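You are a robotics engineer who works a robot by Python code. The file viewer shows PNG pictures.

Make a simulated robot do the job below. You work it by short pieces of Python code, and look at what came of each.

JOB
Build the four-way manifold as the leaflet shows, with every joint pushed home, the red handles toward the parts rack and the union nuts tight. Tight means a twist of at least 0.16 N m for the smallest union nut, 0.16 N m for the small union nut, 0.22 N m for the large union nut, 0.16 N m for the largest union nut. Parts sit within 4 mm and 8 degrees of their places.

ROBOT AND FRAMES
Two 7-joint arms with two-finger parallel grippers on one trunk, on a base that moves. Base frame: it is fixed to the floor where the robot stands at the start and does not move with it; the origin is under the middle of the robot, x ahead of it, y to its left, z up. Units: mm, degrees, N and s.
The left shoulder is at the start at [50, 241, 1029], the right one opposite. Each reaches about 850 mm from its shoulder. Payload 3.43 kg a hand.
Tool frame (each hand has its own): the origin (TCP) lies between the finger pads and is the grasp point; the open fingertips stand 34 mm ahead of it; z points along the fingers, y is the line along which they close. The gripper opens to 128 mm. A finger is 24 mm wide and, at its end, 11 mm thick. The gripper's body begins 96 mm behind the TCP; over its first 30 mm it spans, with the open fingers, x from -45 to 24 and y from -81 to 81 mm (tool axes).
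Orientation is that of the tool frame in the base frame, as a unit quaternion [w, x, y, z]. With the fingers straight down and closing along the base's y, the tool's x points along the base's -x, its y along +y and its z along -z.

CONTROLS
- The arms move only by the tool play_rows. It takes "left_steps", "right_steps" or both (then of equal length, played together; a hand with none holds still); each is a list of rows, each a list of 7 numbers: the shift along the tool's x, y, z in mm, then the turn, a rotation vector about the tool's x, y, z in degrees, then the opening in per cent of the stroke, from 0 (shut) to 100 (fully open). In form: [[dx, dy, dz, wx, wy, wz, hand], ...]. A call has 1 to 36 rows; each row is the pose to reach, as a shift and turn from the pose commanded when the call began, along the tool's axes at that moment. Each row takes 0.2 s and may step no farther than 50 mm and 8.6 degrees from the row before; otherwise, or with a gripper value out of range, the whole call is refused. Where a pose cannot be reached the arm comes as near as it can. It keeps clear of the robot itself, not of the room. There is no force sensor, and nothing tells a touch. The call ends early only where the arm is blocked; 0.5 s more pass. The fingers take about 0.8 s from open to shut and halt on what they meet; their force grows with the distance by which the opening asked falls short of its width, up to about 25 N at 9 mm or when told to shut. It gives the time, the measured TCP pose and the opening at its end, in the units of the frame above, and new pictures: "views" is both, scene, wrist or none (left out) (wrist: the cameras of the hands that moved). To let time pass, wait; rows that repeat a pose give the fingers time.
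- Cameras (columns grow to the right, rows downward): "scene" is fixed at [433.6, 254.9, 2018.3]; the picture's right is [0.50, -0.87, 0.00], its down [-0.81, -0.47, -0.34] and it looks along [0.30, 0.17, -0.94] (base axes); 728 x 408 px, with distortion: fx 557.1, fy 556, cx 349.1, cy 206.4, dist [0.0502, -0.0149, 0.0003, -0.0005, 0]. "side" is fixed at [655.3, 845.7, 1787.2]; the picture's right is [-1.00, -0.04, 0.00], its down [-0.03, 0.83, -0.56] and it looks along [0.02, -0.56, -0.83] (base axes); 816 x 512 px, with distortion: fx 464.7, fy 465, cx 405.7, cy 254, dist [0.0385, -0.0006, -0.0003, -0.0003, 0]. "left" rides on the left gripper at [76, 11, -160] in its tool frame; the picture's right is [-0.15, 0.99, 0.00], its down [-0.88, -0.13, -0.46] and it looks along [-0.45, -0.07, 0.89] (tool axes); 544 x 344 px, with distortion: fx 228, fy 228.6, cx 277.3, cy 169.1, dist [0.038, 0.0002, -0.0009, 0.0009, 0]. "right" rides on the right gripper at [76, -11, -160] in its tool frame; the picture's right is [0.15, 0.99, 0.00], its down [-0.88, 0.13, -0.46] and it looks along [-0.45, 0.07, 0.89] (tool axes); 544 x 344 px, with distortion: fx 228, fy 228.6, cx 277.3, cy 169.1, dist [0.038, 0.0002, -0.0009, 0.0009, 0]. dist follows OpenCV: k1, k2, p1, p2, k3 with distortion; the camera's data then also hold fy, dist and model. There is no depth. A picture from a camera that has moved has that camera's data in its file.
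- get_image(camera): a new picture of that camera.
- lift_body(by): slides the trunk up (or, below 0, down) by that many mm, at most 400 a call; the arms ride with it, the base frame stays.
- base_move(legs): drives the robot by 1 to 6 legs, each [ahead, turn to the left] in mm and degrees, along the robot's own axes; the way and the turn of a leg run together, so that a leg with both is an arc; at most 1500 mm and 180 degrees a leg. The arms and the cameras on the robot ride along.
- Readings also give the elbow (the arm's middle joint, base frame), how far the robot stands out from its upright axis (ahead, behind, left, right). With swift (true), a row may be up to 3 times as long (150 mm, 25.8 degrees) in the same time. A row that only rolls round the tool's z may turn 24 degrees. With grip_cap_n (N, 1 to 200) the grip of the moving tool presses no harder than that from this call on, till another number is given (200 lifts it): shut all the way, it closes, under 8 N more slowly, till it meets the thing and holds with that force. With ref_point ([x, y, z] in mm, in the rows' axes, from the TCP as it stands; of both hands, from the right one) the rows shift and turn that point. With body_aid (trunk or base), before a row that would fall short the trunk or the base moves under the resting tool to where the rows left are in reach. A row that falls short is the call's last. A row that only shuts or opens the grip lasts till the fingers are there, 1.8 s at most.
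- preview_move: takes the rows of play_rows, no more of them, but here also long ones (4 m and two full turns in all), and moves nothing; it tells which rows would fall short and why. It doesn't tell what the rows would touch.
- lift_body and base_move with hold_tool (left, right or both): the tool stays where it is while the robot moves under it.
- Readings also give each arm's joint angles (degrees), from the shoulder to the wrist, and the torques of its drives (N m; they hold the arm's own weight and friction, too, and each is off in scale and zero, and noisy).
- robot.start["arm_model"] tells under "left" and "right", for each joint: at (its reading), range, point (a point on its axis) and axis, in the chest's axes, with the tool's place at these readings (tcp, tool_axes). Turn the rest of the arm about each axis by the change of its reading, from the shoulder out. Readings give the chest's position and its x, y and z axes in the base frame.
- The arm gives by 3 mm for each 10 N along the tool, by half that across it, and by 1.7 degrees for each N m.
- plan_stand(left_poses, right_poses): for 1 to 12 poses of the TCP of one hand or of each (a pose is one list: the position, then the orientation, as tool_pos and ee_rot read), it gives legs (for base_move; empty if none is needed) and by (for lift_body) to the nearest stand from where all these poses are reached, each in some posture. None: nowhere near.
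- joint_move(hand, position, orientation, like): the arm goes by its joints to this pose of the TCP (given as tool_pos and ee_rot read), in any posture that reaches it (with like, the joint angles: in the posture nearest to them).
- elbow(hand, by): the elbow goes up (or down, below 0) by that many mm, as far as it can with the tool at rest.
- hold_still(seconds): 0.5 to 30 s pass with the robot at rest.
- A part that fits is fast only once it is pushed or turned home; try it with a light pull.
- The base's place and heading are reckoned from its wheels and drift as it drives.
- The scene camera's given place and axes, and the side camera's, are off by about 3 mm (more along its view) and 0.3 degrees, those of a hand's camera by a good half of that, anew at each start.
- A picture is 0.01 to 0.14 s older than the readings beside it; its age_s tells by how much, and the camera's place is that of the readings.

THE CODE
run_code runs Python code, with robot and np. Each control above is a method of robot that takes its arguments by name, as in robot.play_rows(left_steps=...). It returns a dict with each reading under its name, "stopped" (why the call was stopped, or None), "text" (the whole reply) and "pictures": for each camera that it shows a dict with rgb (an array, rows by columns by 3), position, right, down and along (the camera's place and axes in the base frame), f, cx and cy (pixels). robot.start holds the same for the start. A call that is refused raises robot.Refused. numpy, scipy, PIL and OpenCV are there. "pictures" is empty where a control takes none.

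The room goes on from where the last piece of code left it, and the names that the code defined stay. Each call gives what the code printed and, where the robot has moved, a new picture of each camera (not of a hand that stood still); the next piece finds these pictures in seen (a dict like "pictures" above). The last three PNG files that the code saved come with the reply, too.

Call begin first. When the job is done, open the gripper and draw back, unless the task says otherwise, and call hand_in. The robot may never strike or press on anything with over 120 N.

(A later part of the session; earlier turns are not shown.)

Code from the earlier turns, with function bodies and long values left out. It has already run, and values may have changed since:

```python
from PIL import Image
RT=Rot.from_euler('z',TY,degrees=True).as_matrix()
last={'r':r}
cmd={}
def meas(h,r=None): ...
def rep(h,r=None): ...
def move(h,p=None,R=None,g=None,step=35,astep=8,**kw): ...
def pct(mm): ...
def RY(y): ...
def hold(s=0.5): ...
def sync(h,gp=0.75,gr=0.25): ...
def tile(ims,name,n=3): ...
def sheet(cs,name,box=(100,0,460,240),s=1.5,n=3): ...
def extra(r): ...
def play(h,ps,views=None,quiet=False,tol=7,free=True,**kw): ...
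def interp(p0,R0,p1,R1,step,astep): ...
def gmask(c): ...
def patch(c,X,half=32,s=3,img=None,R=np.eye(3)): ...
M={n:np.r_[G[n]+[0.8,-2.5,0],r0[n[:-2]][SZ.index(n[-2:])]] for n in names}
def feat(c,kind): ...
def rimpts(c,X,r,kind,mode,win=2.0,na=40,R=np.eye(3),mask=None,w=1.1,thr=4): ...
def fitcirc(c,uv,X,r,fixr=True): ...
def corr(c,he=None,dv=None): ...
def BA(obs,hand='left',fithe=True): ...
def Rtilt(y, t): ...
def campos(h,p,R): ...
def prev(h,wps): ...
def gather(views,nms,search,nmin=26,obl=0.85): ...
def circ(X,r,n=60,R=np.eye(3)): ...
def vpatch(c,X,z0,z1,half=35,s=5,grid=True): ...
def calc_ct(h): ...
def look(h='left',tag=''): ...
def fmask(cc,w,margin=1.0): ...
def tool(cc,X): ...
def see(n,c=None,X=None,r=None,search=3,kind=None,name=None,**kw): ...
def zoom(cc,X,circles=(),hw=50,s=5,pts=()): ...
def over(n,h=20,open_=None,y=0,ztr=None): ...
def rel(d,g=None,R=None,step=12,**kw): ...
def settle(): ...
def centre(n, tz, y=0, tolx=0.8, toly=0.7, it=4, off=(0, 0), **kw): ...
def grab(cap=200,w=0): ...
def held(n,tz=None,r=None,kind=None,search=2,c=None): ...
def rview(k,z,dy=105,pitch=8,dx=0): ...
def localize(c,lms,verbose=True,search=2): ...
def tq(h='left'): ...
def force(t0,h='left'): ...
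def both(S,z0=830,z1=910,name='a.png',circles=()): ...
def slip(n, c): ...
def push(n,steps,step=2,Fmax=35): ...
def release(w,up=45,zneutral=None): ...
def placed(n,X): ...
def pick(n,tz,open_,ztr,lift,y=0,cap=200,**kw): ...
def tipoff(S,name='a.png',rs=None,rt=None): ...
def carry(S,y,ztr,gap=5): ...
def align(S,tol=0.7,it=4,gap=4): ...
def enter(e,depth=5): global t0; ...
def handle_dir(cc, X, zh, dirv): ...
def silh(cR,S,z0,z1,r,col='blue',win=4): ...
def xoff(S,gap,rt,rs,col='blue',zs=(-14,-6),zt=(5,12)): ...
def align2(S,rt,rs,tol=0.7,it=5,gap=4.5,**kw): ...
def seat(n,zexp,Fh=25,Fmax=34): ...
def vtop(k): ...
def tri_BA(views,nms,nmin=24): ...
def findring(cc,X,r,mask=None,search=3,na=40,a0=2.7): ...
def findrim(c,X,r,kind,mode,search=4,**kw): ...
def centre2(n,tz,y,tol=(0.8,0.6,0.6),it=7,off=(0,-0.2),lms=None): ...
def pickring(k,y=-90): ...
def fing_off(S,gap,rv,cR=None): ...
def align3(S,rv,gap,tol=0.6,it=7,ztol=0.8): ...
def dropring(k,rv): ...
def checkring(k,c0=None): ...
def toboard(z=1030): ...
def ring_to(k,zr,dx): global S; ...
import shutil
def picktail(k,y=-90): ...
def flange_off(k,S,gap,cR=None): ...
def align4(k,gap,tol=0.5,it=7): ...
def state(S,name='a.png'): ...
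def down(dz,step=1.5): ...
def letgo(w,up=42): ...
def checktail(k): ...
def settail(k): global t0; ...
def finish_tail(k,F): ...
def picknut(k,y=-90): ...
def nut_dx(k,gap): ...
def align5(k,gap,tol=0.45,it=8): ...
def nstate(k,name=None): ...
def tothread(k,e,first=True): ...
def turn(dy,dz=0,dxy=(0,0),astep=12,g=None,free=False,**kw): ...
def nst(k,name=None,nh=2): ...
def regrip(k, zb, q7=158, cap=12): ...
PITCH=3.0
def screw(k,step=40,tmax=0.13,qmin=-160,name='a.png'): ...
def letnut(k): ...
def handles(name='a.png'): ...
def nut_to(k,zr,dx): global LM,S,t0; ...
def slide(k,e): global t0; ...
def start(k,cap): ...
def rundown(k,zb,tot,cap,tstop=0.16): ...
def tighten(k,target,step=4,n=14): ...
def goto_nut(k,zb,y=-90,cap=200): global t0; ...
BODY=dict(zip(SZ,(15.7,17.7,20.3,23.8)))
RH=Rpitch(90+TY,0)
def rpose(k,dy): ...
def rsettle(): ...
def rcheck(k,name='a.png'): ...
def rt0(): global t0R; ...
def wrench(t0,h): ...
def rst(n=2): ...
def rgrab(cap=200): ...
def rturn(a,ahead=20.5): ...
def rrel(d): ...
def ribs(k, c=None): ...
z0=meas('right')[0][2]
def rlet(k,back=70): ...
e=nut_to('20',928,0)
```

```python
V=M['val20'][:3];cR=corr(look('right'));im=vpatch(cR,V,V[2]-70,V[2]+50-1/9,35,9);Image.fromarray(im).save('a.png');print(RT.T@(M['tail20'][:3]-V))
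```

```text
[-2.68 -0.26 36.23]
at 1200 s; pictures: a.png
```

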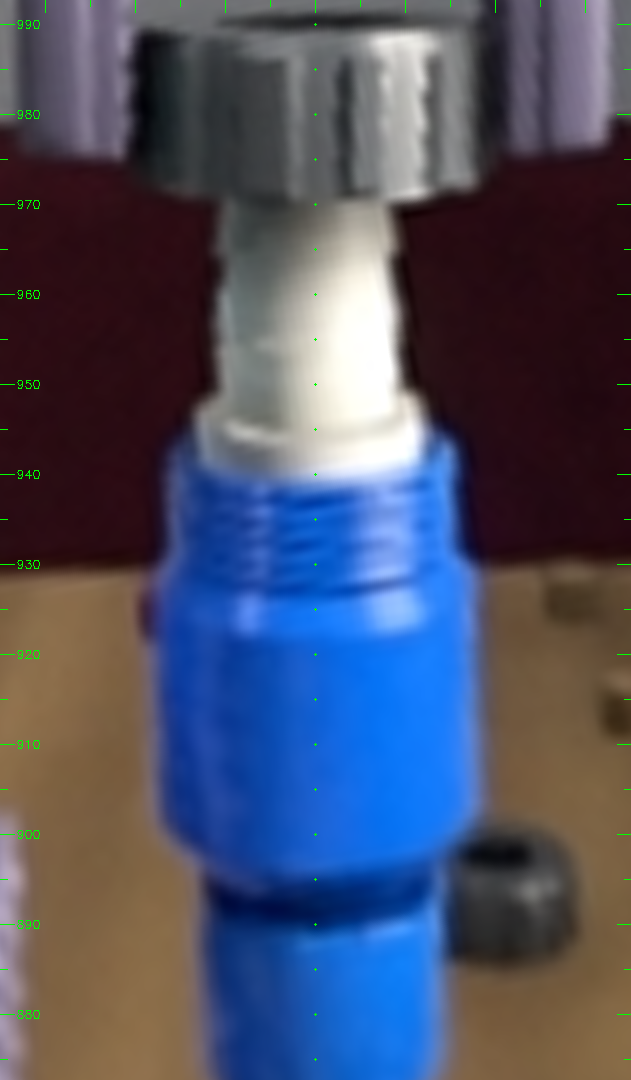

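```python
M['val20'][:2]=M['tail20'][:2]+[0.8,0]
e=e-np.array([0.5,0,0]);e,F=slide('20',e)
```

```text
nut bottom: xy from tail, z over lip [-0.03  0.88 17.59] F [ 0.22  0.49 -0.13] t7 0.00 cmd-read [ 0.12  0.47 -0.12]
nut bottom: xy from tail, z over lip [ 0.91 -0.26  6.59] F [ 0.32 -0.66 -0.72] t7 0.01 cmd-read [-0.82  0.35  0.38]
nut bottom: xy from tail, z over lip [-0.55 -0.05  1.63] F [ 0.56  0.18 -0.73] t7 0.00 cmd-read [0.55 0.16 0.4 ]
nut bottom: xy from tail, z over lip [ 0.18  0.45 -1.05] F [ 0.56 -0.61 -0.69] t7 0.00 cmd-read [-0.32  1.16  1.1 ]
nut bottom: xy from tail, z over lip [ 0.19  0.54 -2.14] F [ 0.65 -0.37 -0.25] t7 0.01 cmd-read [ 0.28 -0.64 -0.7 ]
nut bottom: xy from tail, z over lip [ 0.74  0.6  -3.79] F [ 2.44 -0.11  0.73] t7 0.02 cmd-read [-0.72 -1.54  0.3 ]
nut bottom: xy from tail, z over lip [ 0.64  0.35 -3.77] F [3.06 1.03 5.04] t7 0.01 cmd-read [-0.62 -1.24 -1.6 ]
nut bottom: xy from tail, z over lip [ 0.64  0.34 -3.78] F [3.06 1.03 5.04] t7 0.01 cmd-read [-0.62 -1.24 -1.6 ]
at 1212 s; pictures: scene, left, side, b.png, a.png, c.png
```

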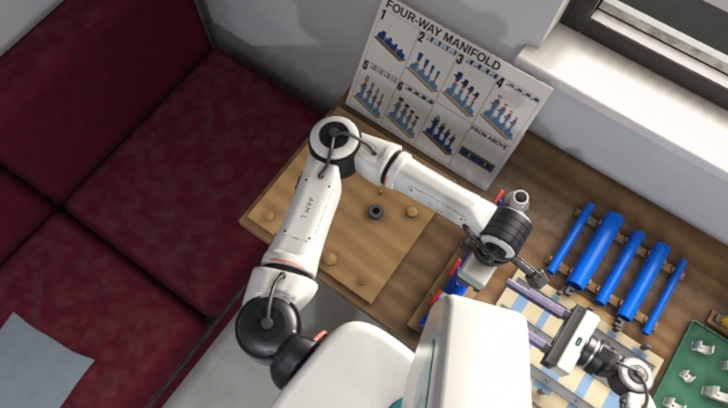

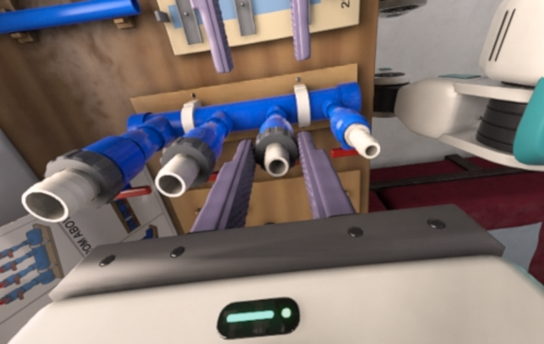

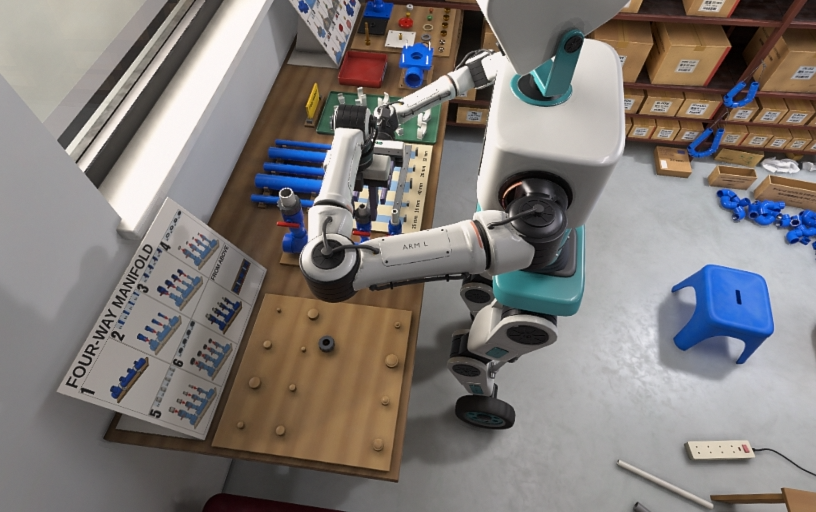

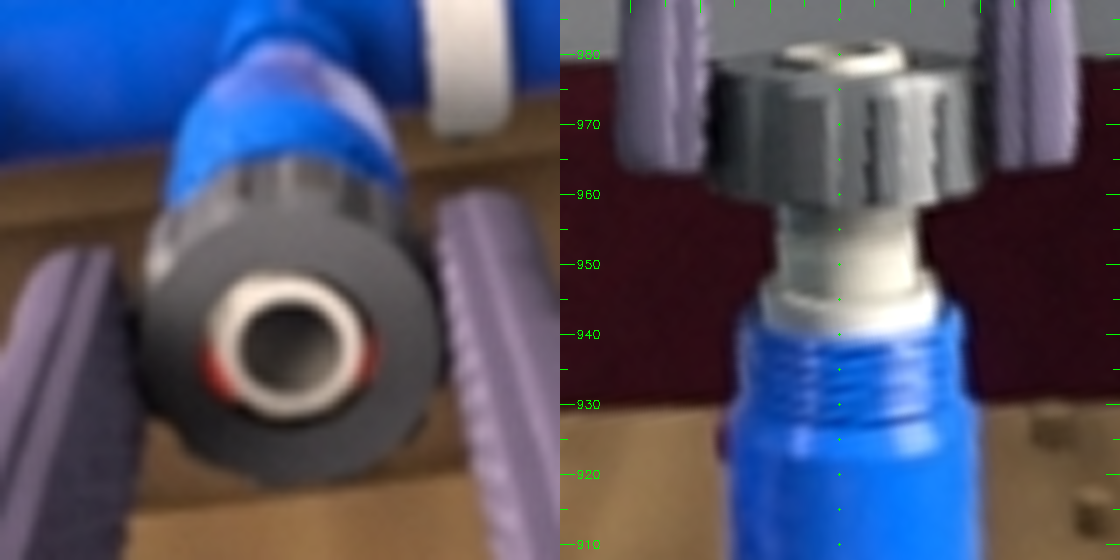

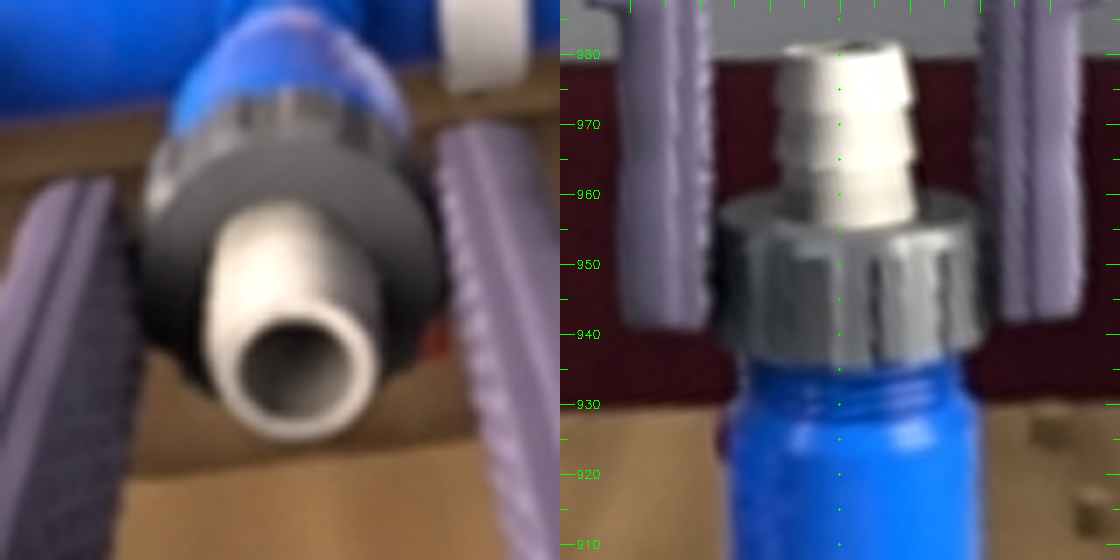

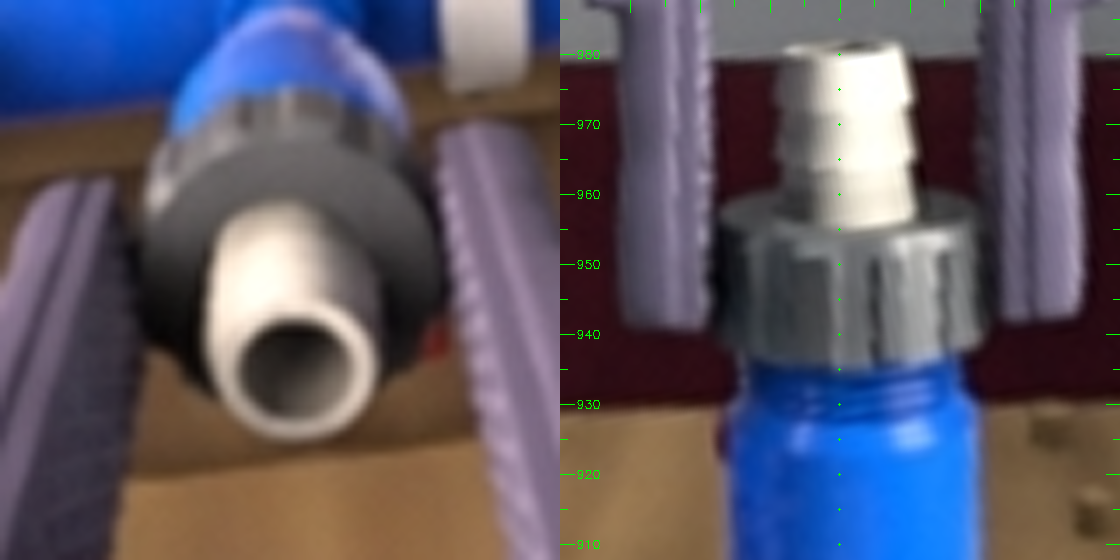

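```python
rel([0.5,0.1,0],free=False,quiet=True);nst('20');print(PITCH)
tot=start('20',12)
```

```text
yaw -90 q7 -1 z -4.5 -2.6 F [1.6 0.6 7.4] t7 -0.01 cmd-read [-0.3 -1.  -1.6] lag [ 0.16 -0.17  0.07] w 39.8
3.0
yaw -130 q7 -41 z -2.7 -2.6 F [ 2.7 -1.1  4.5] t7 -0.03 cmd-read [ 0.6 -0.3 -3.6] lag [0.18 0.02 0.32] w 40.1
yaw -169 q7 -80 z -3.0 -4.2 F [1.7 0.5 4.8] t7 -0.04 cmd-read [ 0.9 -0.3 -3.5] lag [-0.44 -0.14 -0.04] w 40.1
yaw -209 q7 -120 z -4.2 -3.4 F [1.3 0.6 4.9] t7 -0.04 cmd-read [ 1.8  0.9 -2.5] lag [-0.23  0.09  0.13] w 40.1
yaw -249 q7 -160 z -5.0 -3.5 F [0.1 0.9 4.7] t7 -0.04 cmd-read [ 0.3 -0.3 -1.9] lag [-0.17  0.42  0.19] w 40.1
at 1222 s; pictures: scene, left, side, a.png
```

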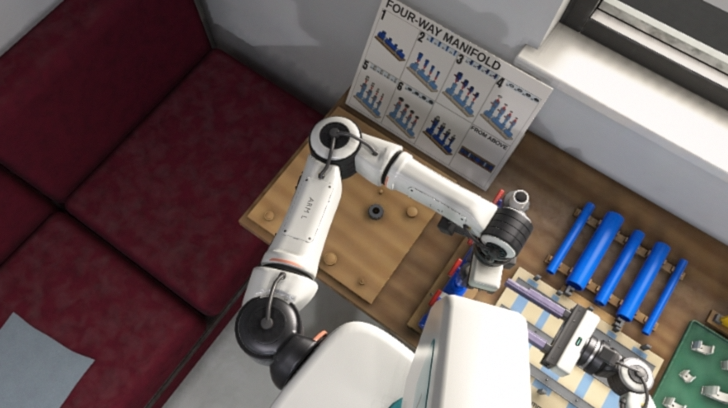

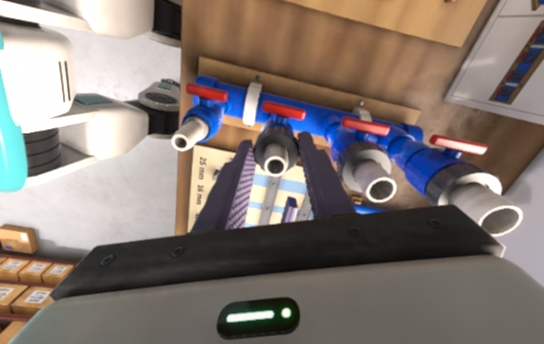

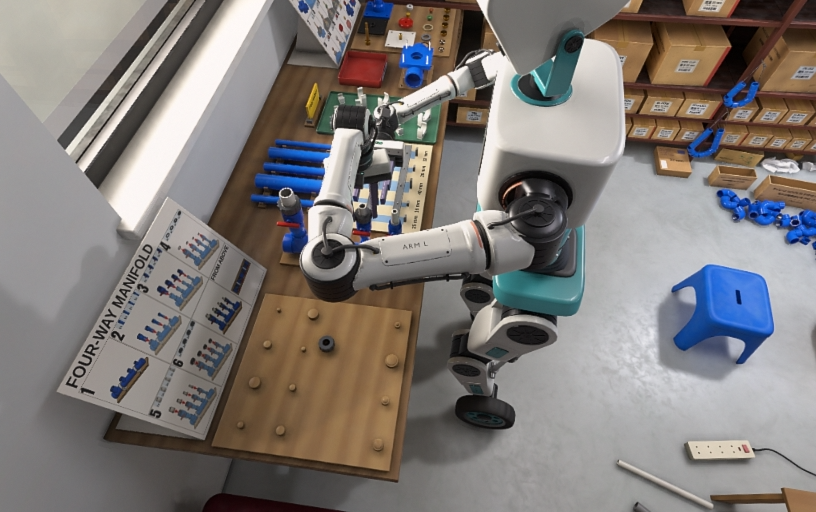

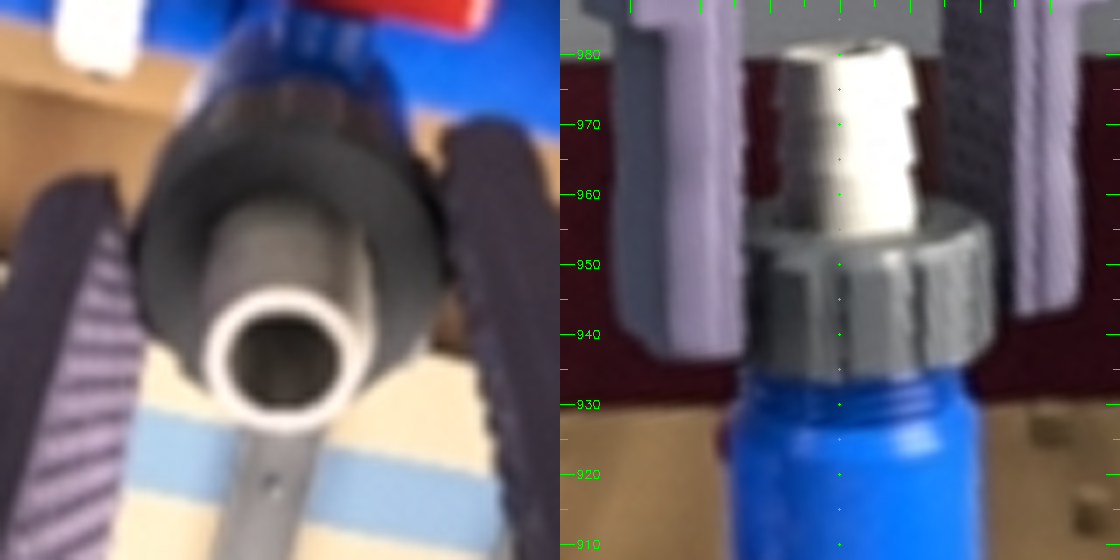

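```python
zb=-5.3
def sweep(k,zb,tot,cap=12,tstop=0.11,step=45,qmin=-160):
    regrip(k,zb,cap=cap);q=last['r']['left_joint angles'][6]
    t7=screw(k,step=step,tmax=tstop,qmin=qmin)
    dq=q-last['r']['left_joint angles'][6];tot+=dq;zb-=2.7*dq/360;print('== total',tot,'zb',zb,'t7',t7);return zb,tot,t7
zb,tot,t7=sweep('20',zb,tot);shutil.copy('a.png','b.png')
if abs(t7)<0.11: zb,tot,t7=sweep('20',zb,tot)
```

```text
see tail20 X [776.25 174.49 979.04] tool [ 0.11 -0.97 -1.69] r 7.48 n 40 rms 0.14
 see tail20 X [776.19 174.52 979.04] tool [-0.84 -0.37 -0.6 ] r 7.50 n 39 rms 0.11
 see tail20 X [776.27 174.5  979.04] tool [-0.71 -0.37 -1.79] r 7.48 n 37 rms 0.07
 see tail20 X [776.23 174.52 979.04] tool [ 0.11  0.19 -0.72] r 7.48 n 40 rms 0.12
left t 1233.7 p [776.8 174.1 979.8] dp [ 2.16 -0.96  0.31] dR [ 0.05 -0.24 -0.07] w 39.5 q [ 82.  26. -79. 111. -95. 100. 158.] stop None
yaw 25 q7 113 z -4.2 -4.1 F [4.4 0.2 2.3] t7 -0.04 cmd-read [-2.2  1.2 -0.3] lag [ 0.29 -0.19 -0.04] w 39.8
yaw -20 q7 68 z -4.5 -2.2 F [3.9 0.7 2.1] t7 -0.03 cmd-read [-1.4 -0.2 -0.4] lag [ 0.35 -0.1  -0.04] w 39.2
yaw -65 q7 23 z -4.7 -4.2 F [ 2.7  1.4 -0.1] t7 -0.03 cmd-read [-1.8 -0.  -0.5] lag [ 0.21 -0.32  0.27] w 39.2
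yaw -110 q7 -23 z -5.0 -4.6 F [4.3 0.7 2.5] t7 -0.03 cmd-read [-1.4 -0.  -0.6] lag [-0.06 -0.17  0.32] w 39.2
yaw -155 q7 -67 z -6.2 -4.6 F [4.6 2.4 3. ] t7 -0.04 cmd-read [-1.4  1.3  0.2] lag [-0.27  0.08  0.08] w 39.1
yaw -200 q7 -112 z -6.5 -4.5 F [3.  2.1 2.1] t7 -0.05 cmd-read [-1.3  0.9  0.1] lag [-0.32  0.21  0.2 ] w 39.1
yaw -245 q7 -157 z -5.3 -5.0 F [4.2 1.  2.5] t7 0.00 cmd-read [-1.4  0.2 -1.4] lag [-0.43  0.2   0.27] w 39.1
yaw -245 q7 -157 z -5.3 -5.0 F [4.3 1.  2.6] t7 0.00 cmd-read [-1.4  0.2 -1.4] lag [-0.43  0.2   0.27] w 39.1
== total 473.4 zb -7.661 t7 0.0
 see tail20 X [776.24 174.92 979.04] tool [ 2.12 -2.81 -4.  ] r 7.42 n 40 rms 0.09
 see tail20 X [776.18 174.93 979.04] tool [-0.07  0.67 -4.  ] r 7.43 n 40 rms 0.08
 see tail20 X [776.15 174.95 979.04] tool [-0.31 -0.65 -2.85] r 7.44 n 38 rms 0.08
left t 1259.5 p [776.  178.1 980.3] dp [-0.19  1.07  1.22] dR [ 0.07 -0.33 -0.22] w 39.9 q [ 82.  27. -79. 111. -94. 100. 158.] stop None
yaw 25 q7 113 z -5.5 -4.8 F [ 5.6 -1.7 -0.7] t7 -0.03 cmd-read [-1.5 -1.   0.4] lag [-0.29  0.27 -0.22] w 39.9
yaw -20 q7 68 z -5.6 -5.0 F [ 4.8 -1.3 -0.5] t7 -0.04 cmd-read [-1.7 -0.7  0.1] lag [-0.22  0.15 -0.01] w 39.9
yaw -65 q7 23 z -6.0 -4.7 F [4.2 0.1 2.7] t7 -0.04 cmd-read [-0.2 -0.9  0.2] lag [0.36 0.15 0.1 ] w 40.3
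yaw -110 q7 -22 z -6.0 -5.2 F [-1.2 -1.7 -0.9] t7 -0.01 cmd-read [ 1.   1.8 -0.2] lag [ 0.05 -0.07  0.22] w 40.3
yaw -155 q7 -67 z -6.3 -5.9 F [ 1.6 -3.2 -7. ] t7 0.02 cmd-read [ 1.4  0.  -0.3] lag [0.21 0.18 0.11] w 40.7
yaw -200 q7 -112 z -6.2 -6.5 F [-1.4  1.1 -4. ] t7 0.06 cmd-read [ 0.5 -1.  -0.8] lag [-0.12  0.4  -0.12] w 40.5
yaw -245 q7 -157 z -5.6 -5.2 F [4.  0.5 0.2] t7 0.03 cmd-read [ 0.2 -1.1 -1.7] lag [-0.25  0.19 -0.4 ] w 40.2
yaw -245 q7 -157 z -5.6 -5.2 F [4.  0.3 0.3] t7 0.00 cmd-read [ 0.2 -1.1 -1.7] lag [-0.25  0.19 -0.4 ] w 40.2
== total 787.6999999999999 zb -10.018249999999998 t7 0.03
at 1276 s; pictures: scene, left, side, b.png, a.png
```

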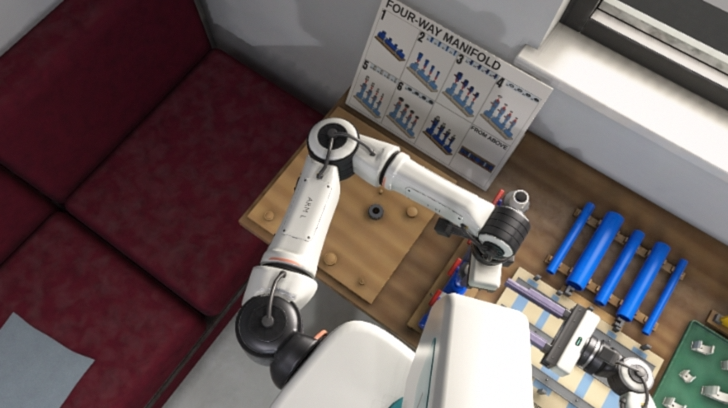

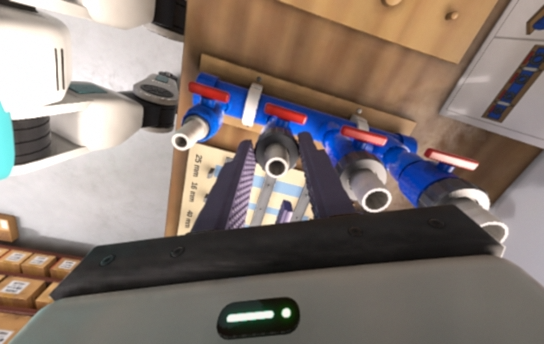

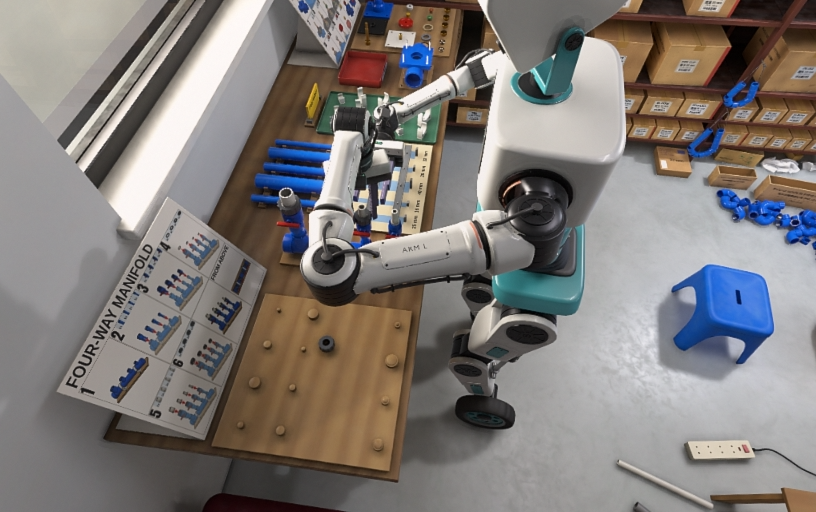

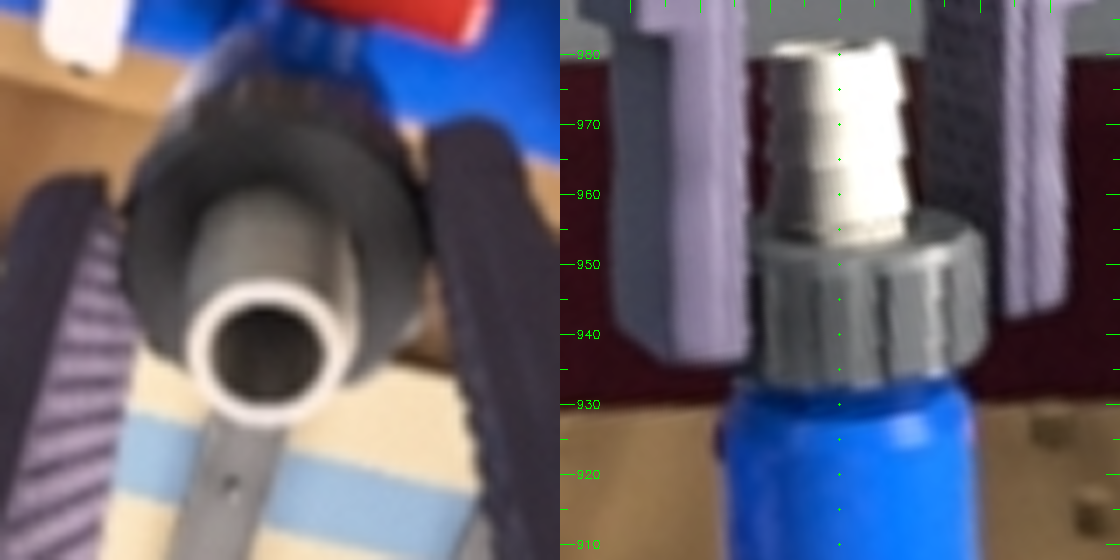

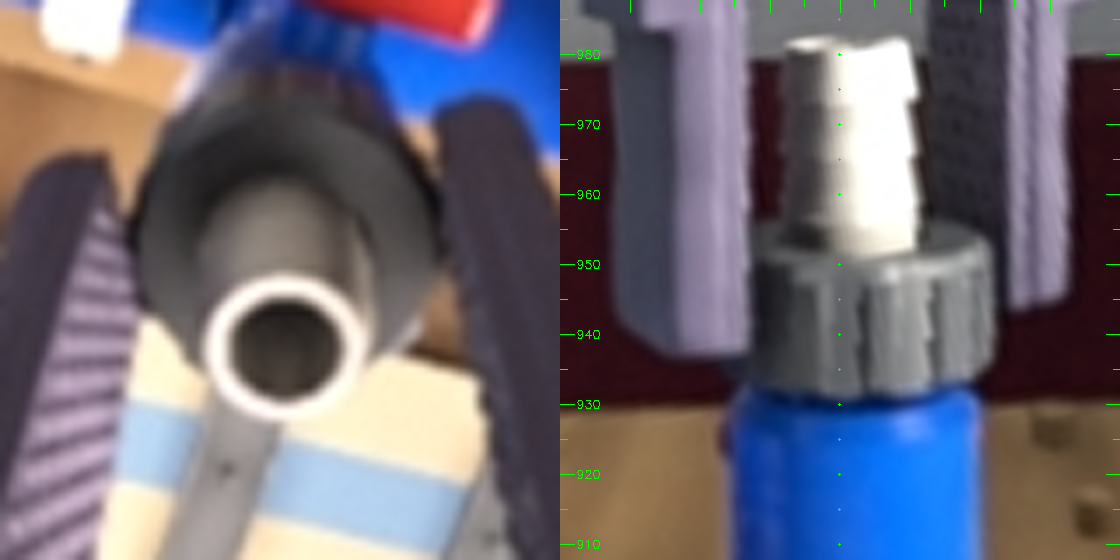

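```python
letnut('20');handles()
move('right',rpose('20',75),RH,pct(2*BODY['20']+15),quiet=True);rsettle()
move('right',rpose('20',48),step=10,quiet=True);rsettle();hold(0.5);cc,cR=rcheck('20');rep('right');print(RT.T@(meas('right')[0]-M['val20'][:3]))
```

```text
16 handle (np.float64(89.2), np.float64(40.6), array([ 0.1, 27.6]))
20 handle (np.float64(89.9), np.float64(42.9), array([ 1.9, 31.1]))
25 handle (np.float64(93.5), np.float64(46.5), array([-1.3, 32.7]))
right t 1286.6 p [771.  124.3 909.7] dp [-0.17 -0.4  -0.29] dR [ 0.02  0.14 -0.01] w 50.5 q [  29.   35.  -57.   88.  -38.   52. -103.] stop None
[ -1.38 -50.67 -33.11]
at 1287 s; pictures: scene, right, left, side, a.png
```

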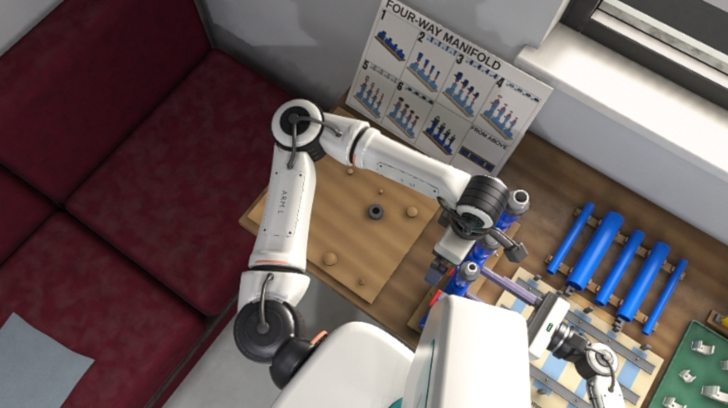

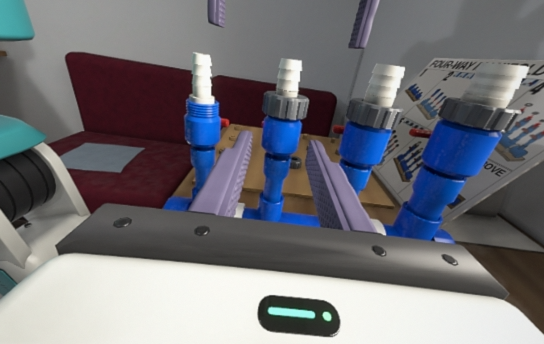

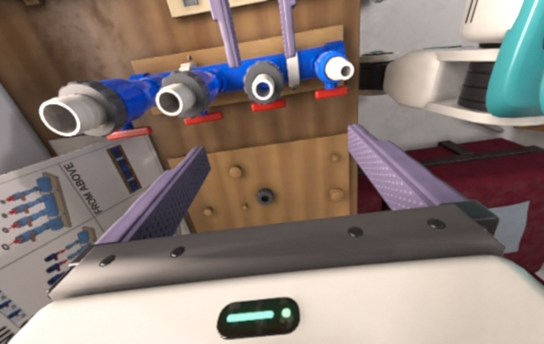

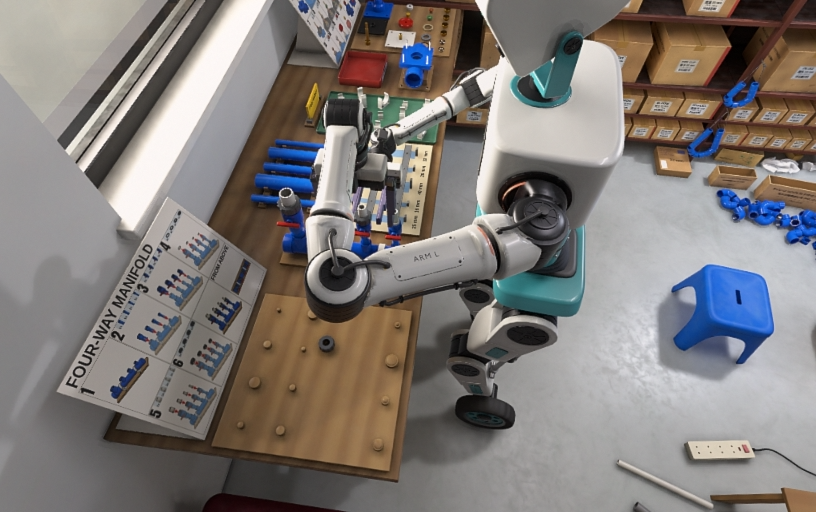

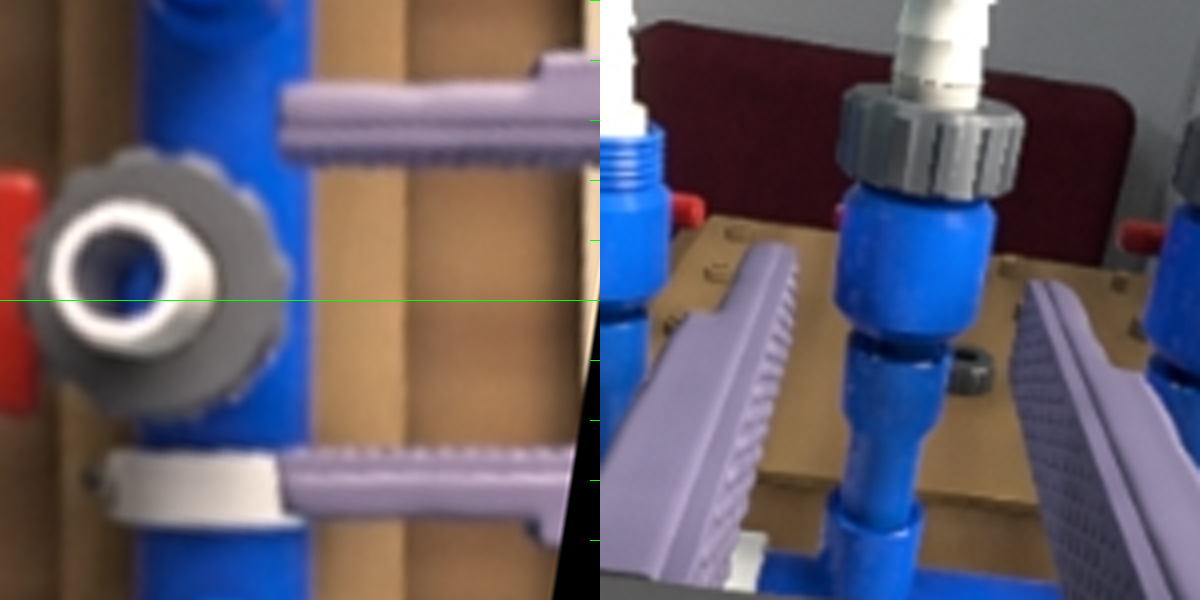

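```python
p=cmd['right'][0]+RT@np.array([1.7,29,1.2]);move('right',p,RH,step=6,quiet=True);rsettle()
hold(0.5);cc,cR=rcheck('20');rep('right');print(RT.T@(meas('right')[0]-M['val20'][:3]))
```

```text
right t 1289.1 p [777.1 153.  912.5] dp [ 0.03 -0.18  0.15] dR [0.02 0.16 0.04] w 50.5 q [  30.   31.  -59.   88.  -40.   50. -101.] stop None
[  1.94 -21.52 -30.31]
at 1289 s; pictures: scene, right, side, a.png
```

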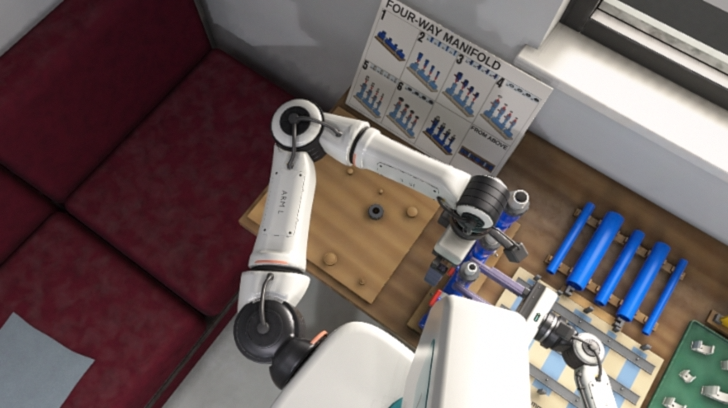

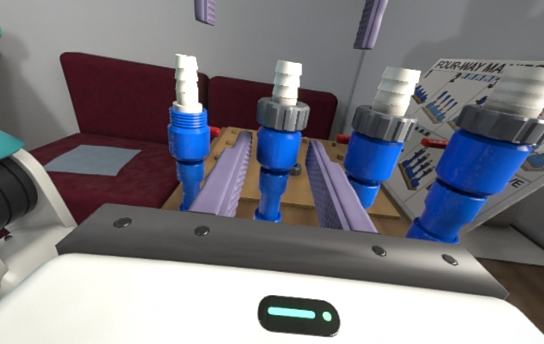

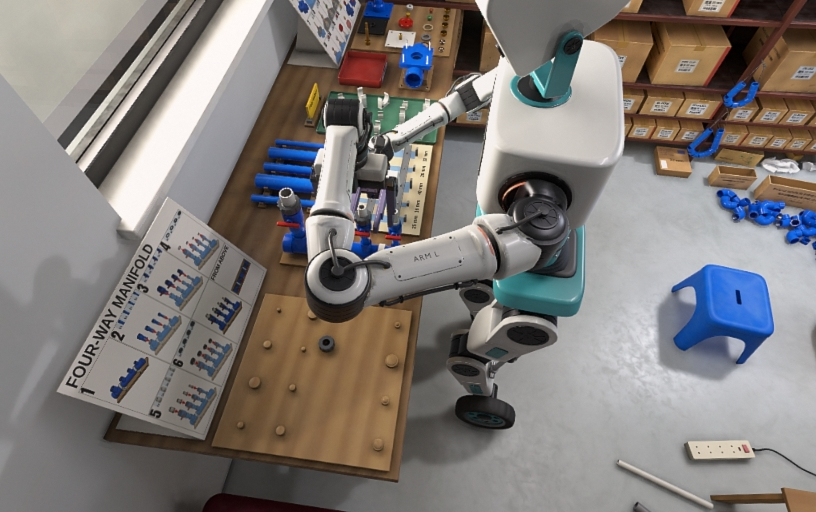

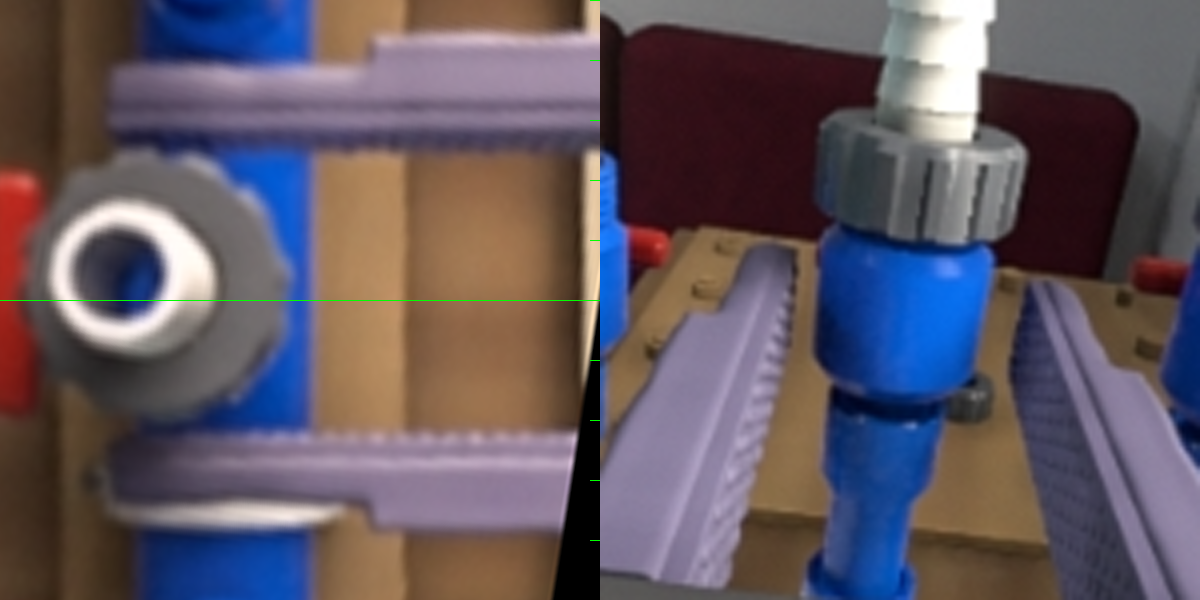

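```python
rrel([-1.8,0,-0.8]);rsettle();rt0();rgrab(8);rst();cc,cR=rcheck('20');print(RT.T@(meas('right')[0]-M['val20'][:3]))
```

```text
right t 1293.5 p [774.4 153.3 911.1] dp [-0.49  0.03 -0.22] dR [ 0.23 -0.2  -0.3 ] w 35.5 q [  30.   32.  -59.   88.  -40.   49. -102.] stop None
right F(table) [ 0.2 -0.4  0.3] W [ 0.34 -0.36  0.34 -0.    0.    0.  ] cmd-read [0.5 0.  0.2] yaw 89.7 w 35.5
[ -0.77 -21.48 -31.71]
at 1294 s; pictures: scene, right, side, a.png
```

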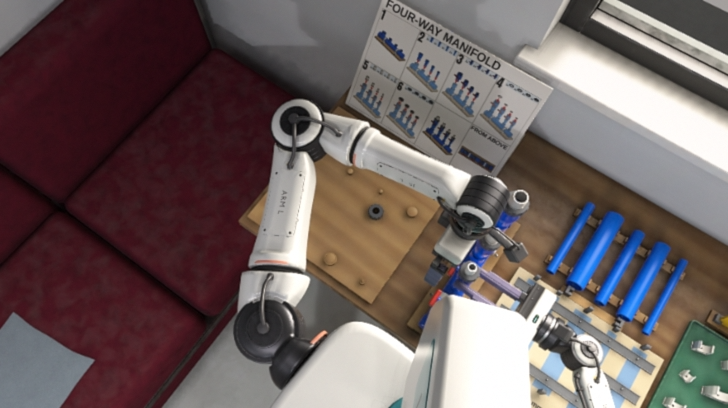

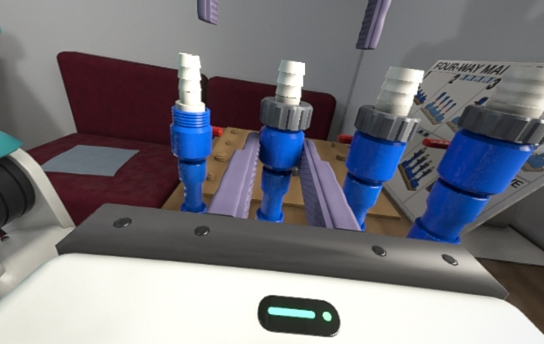

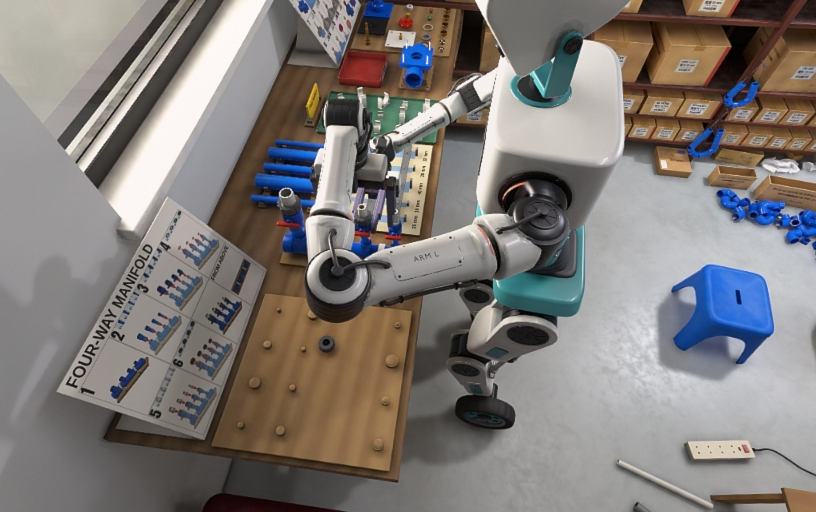

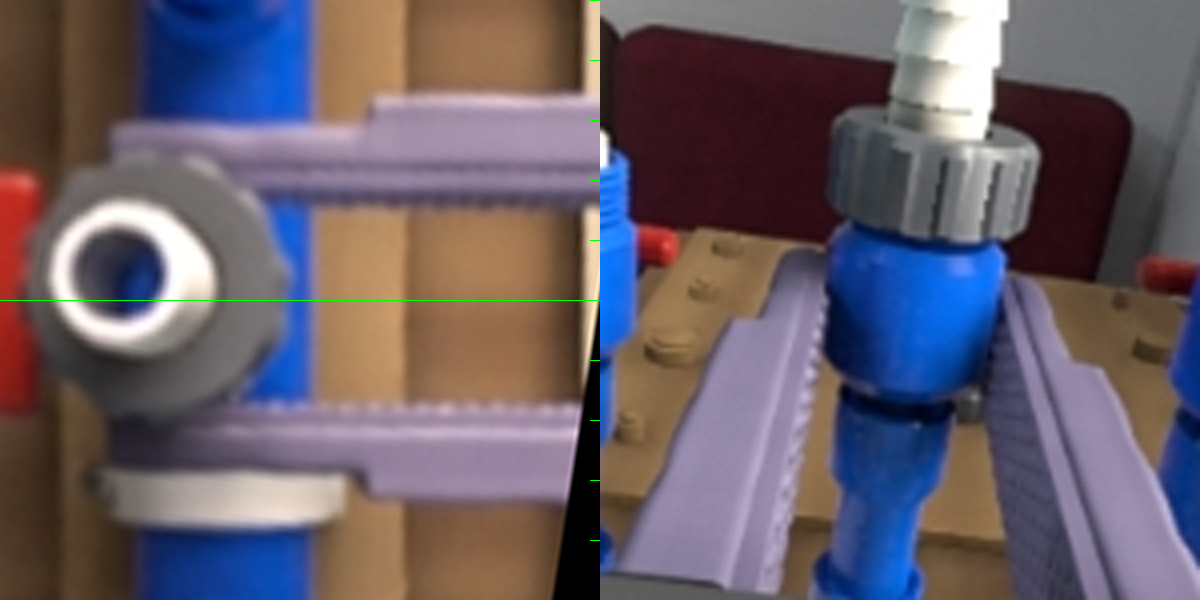

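```python
rgrab(200);rst()
PITCH=1.8;zb=-7.7
turn(158,astep=22,free=True);settle()
goto_nut('20',zb,y=68,cap=12)
def sweep2(k,zb,tot,tstop=0.12,step=30):
    q=last['r']['left_joint angles'][6]
    t7=screw(k,step=step,tmax=tstop)
    dq=q-last['r']['left_joint angles'][6];tot+=dq;zb-=PITCH*dq/360;print('== total',tot,'zb',zb,'t7',t7);return zb,tot,t7
shutil.copy('a.png','b.png')
zb,tot,t7=sweep2('20',zb,tot);rst()
```

```text
right t 1295.1 p [774.4 153.3 911.1] dp [-0.49  0.03 -0.22] dR [ 0.23 -0.2  -0.3 ] w 34.7 q [  30.   32.  -59.   88.  -40.   49. -102.] stop None
right F(table) [ 0.1 -0.3  0.4] W [-0.26 -0.18  0.77 -0.   -0.   -0.  ] cmd-read [0.5 0.  0.2] yaw 89.7 w 34.7
 see tail20 X [776.45 175.17 979.04] tool [ 0.82 -0.92 51.96] r 7.70 n 40 rms 0.09
 see tail20 X [776.45 175.18 979.04] tool [ 0.83 -0.93 51.92] r 7.69 n 40 rms 0.09
 see tail20 X [776.37 174.89 979.04] tool [ 0.48  0.15 -4.09] r 7.66 n 40 rms 0.06
left t 1307.3 p [777.5 178.1 975.8] dp [1.62 1.72 0.69] dR [-0.32 -0.3   0.19] w 39.5 q [ 96.  28. -96. 111. -86.  85. 156.] stop None
yaw 68 q7 156 z -6.9 -7.1 F [ 3.6 -1.3 -0.4] t7 0.06 cmd-read [-1.6 -1.7 -0.7] lag [-0.41 -0.15 -0.19] w 39.5
t0 [16.86 -0.16  4.57  0.19  0.03 -0.02  0.01]
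yaw 38 q7 127 z -7.1 -7.5 F [ 5.1 -0.7 -1.2] t7 -0.04 cmd-read [-1.3 -1.2 -0.6] lag [-0.21  0.38 -0.15] w 39.5
yaw 8 q7 96 z -7.3 -8.0 F [3.  1.6 2.9] t7 -0.07 cmd-read [-1.6 -1.2 -0.6] lag [-0.11  0.07 -0.04] w 39.5
yaw -22 q7 66 z -7.5 -8.1 F [4.1 0.1 0.3] t7 -0.01 cmd-read [-0.2  0.3 -0.5] lag [0.13 0.04 0.02] w 39.5
yaw -52 q7 36 z -7.7 -9.0 F [ 3.1 -0.2 -0.3] t7 -0.02 cmd-read [-0.3 -0.  -0.5] lag [0.24 0.22 0.12] w 39.5
yaw -82 q7 6 z -7.8 -8.6 F [2.5 2.7 1. ] t7 -0.04 cmd-read [-0.6  0.3 -0.5] lag [ 0.37 -0.41 -0.11] w 39.5
yaw -112 q7 -24 z -8.0 -7.6 F [ 3.5  1.4 -0.3] t7 -0.06 cmd-read [-0.6  0.2 -0.5] lag [ 0.43 -0.11 -0.04] w 39.5
yaw -142 q7 -54 z -9.6 -8.9 F [ 5.8  1.6 -0.1] t7 -0.06 cmd-read [-2.7 -0.3  1. ] lag [ 0.14 -0.16 -0.04] w 39.5
yaw -172 q7 -84 z -9.8 -8.1 F [ 4.6  1.2 -0.1] t7 0.04 cmd-read [-2.6 -0.3  1. ] lag [-0.   -0.42 -0.04] w 39.5
yaw -202 q7 -114 z -9.9 -9.1 F [ 6.  -1.7 -3.5] t7 -0.03 cmd-read [-2.6 -0.5  1. ] lag [ 0.09 -0.1   0.02] w 39.5
yaw -232 q7 -144 z -10.1 -8.7 F [ 3.5  1.4 -0.6] t7 -0.08 cmd-read [-2.7 -0.4  1. ] lag [-0.08 -0.17 -0.13] w 39.5
yaw -248 q7 -160 z -10.7 -8.7 F [ 3.8  0.3 -2.7] t7 -0.05 cmd-read [-1.2  1.6  1.5] lag [-0.19 -0.09 -0.18] w 39.5
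yaw -248 q7 -160 z -10.7 -8.7 F [ 3.7  0.9 -2.9] t7 -0.01 cmd-read [-1.2  1.6  1.5] lag [-0.19 -0.09 -0.18] w 39.5
== total 1103.8 zb -9.2805 t7 -0.04833333333333334
right F(table) [-1.1 -1.5  0.5] W [-0.49 -1.76 -0.57  0.   -0.    0.  ] cmd-read [0.5 0.4 0.2] yaw 89.7 w 34.7
at 1331 s; pictures: scene, right, left, side, b.png, a.png
```

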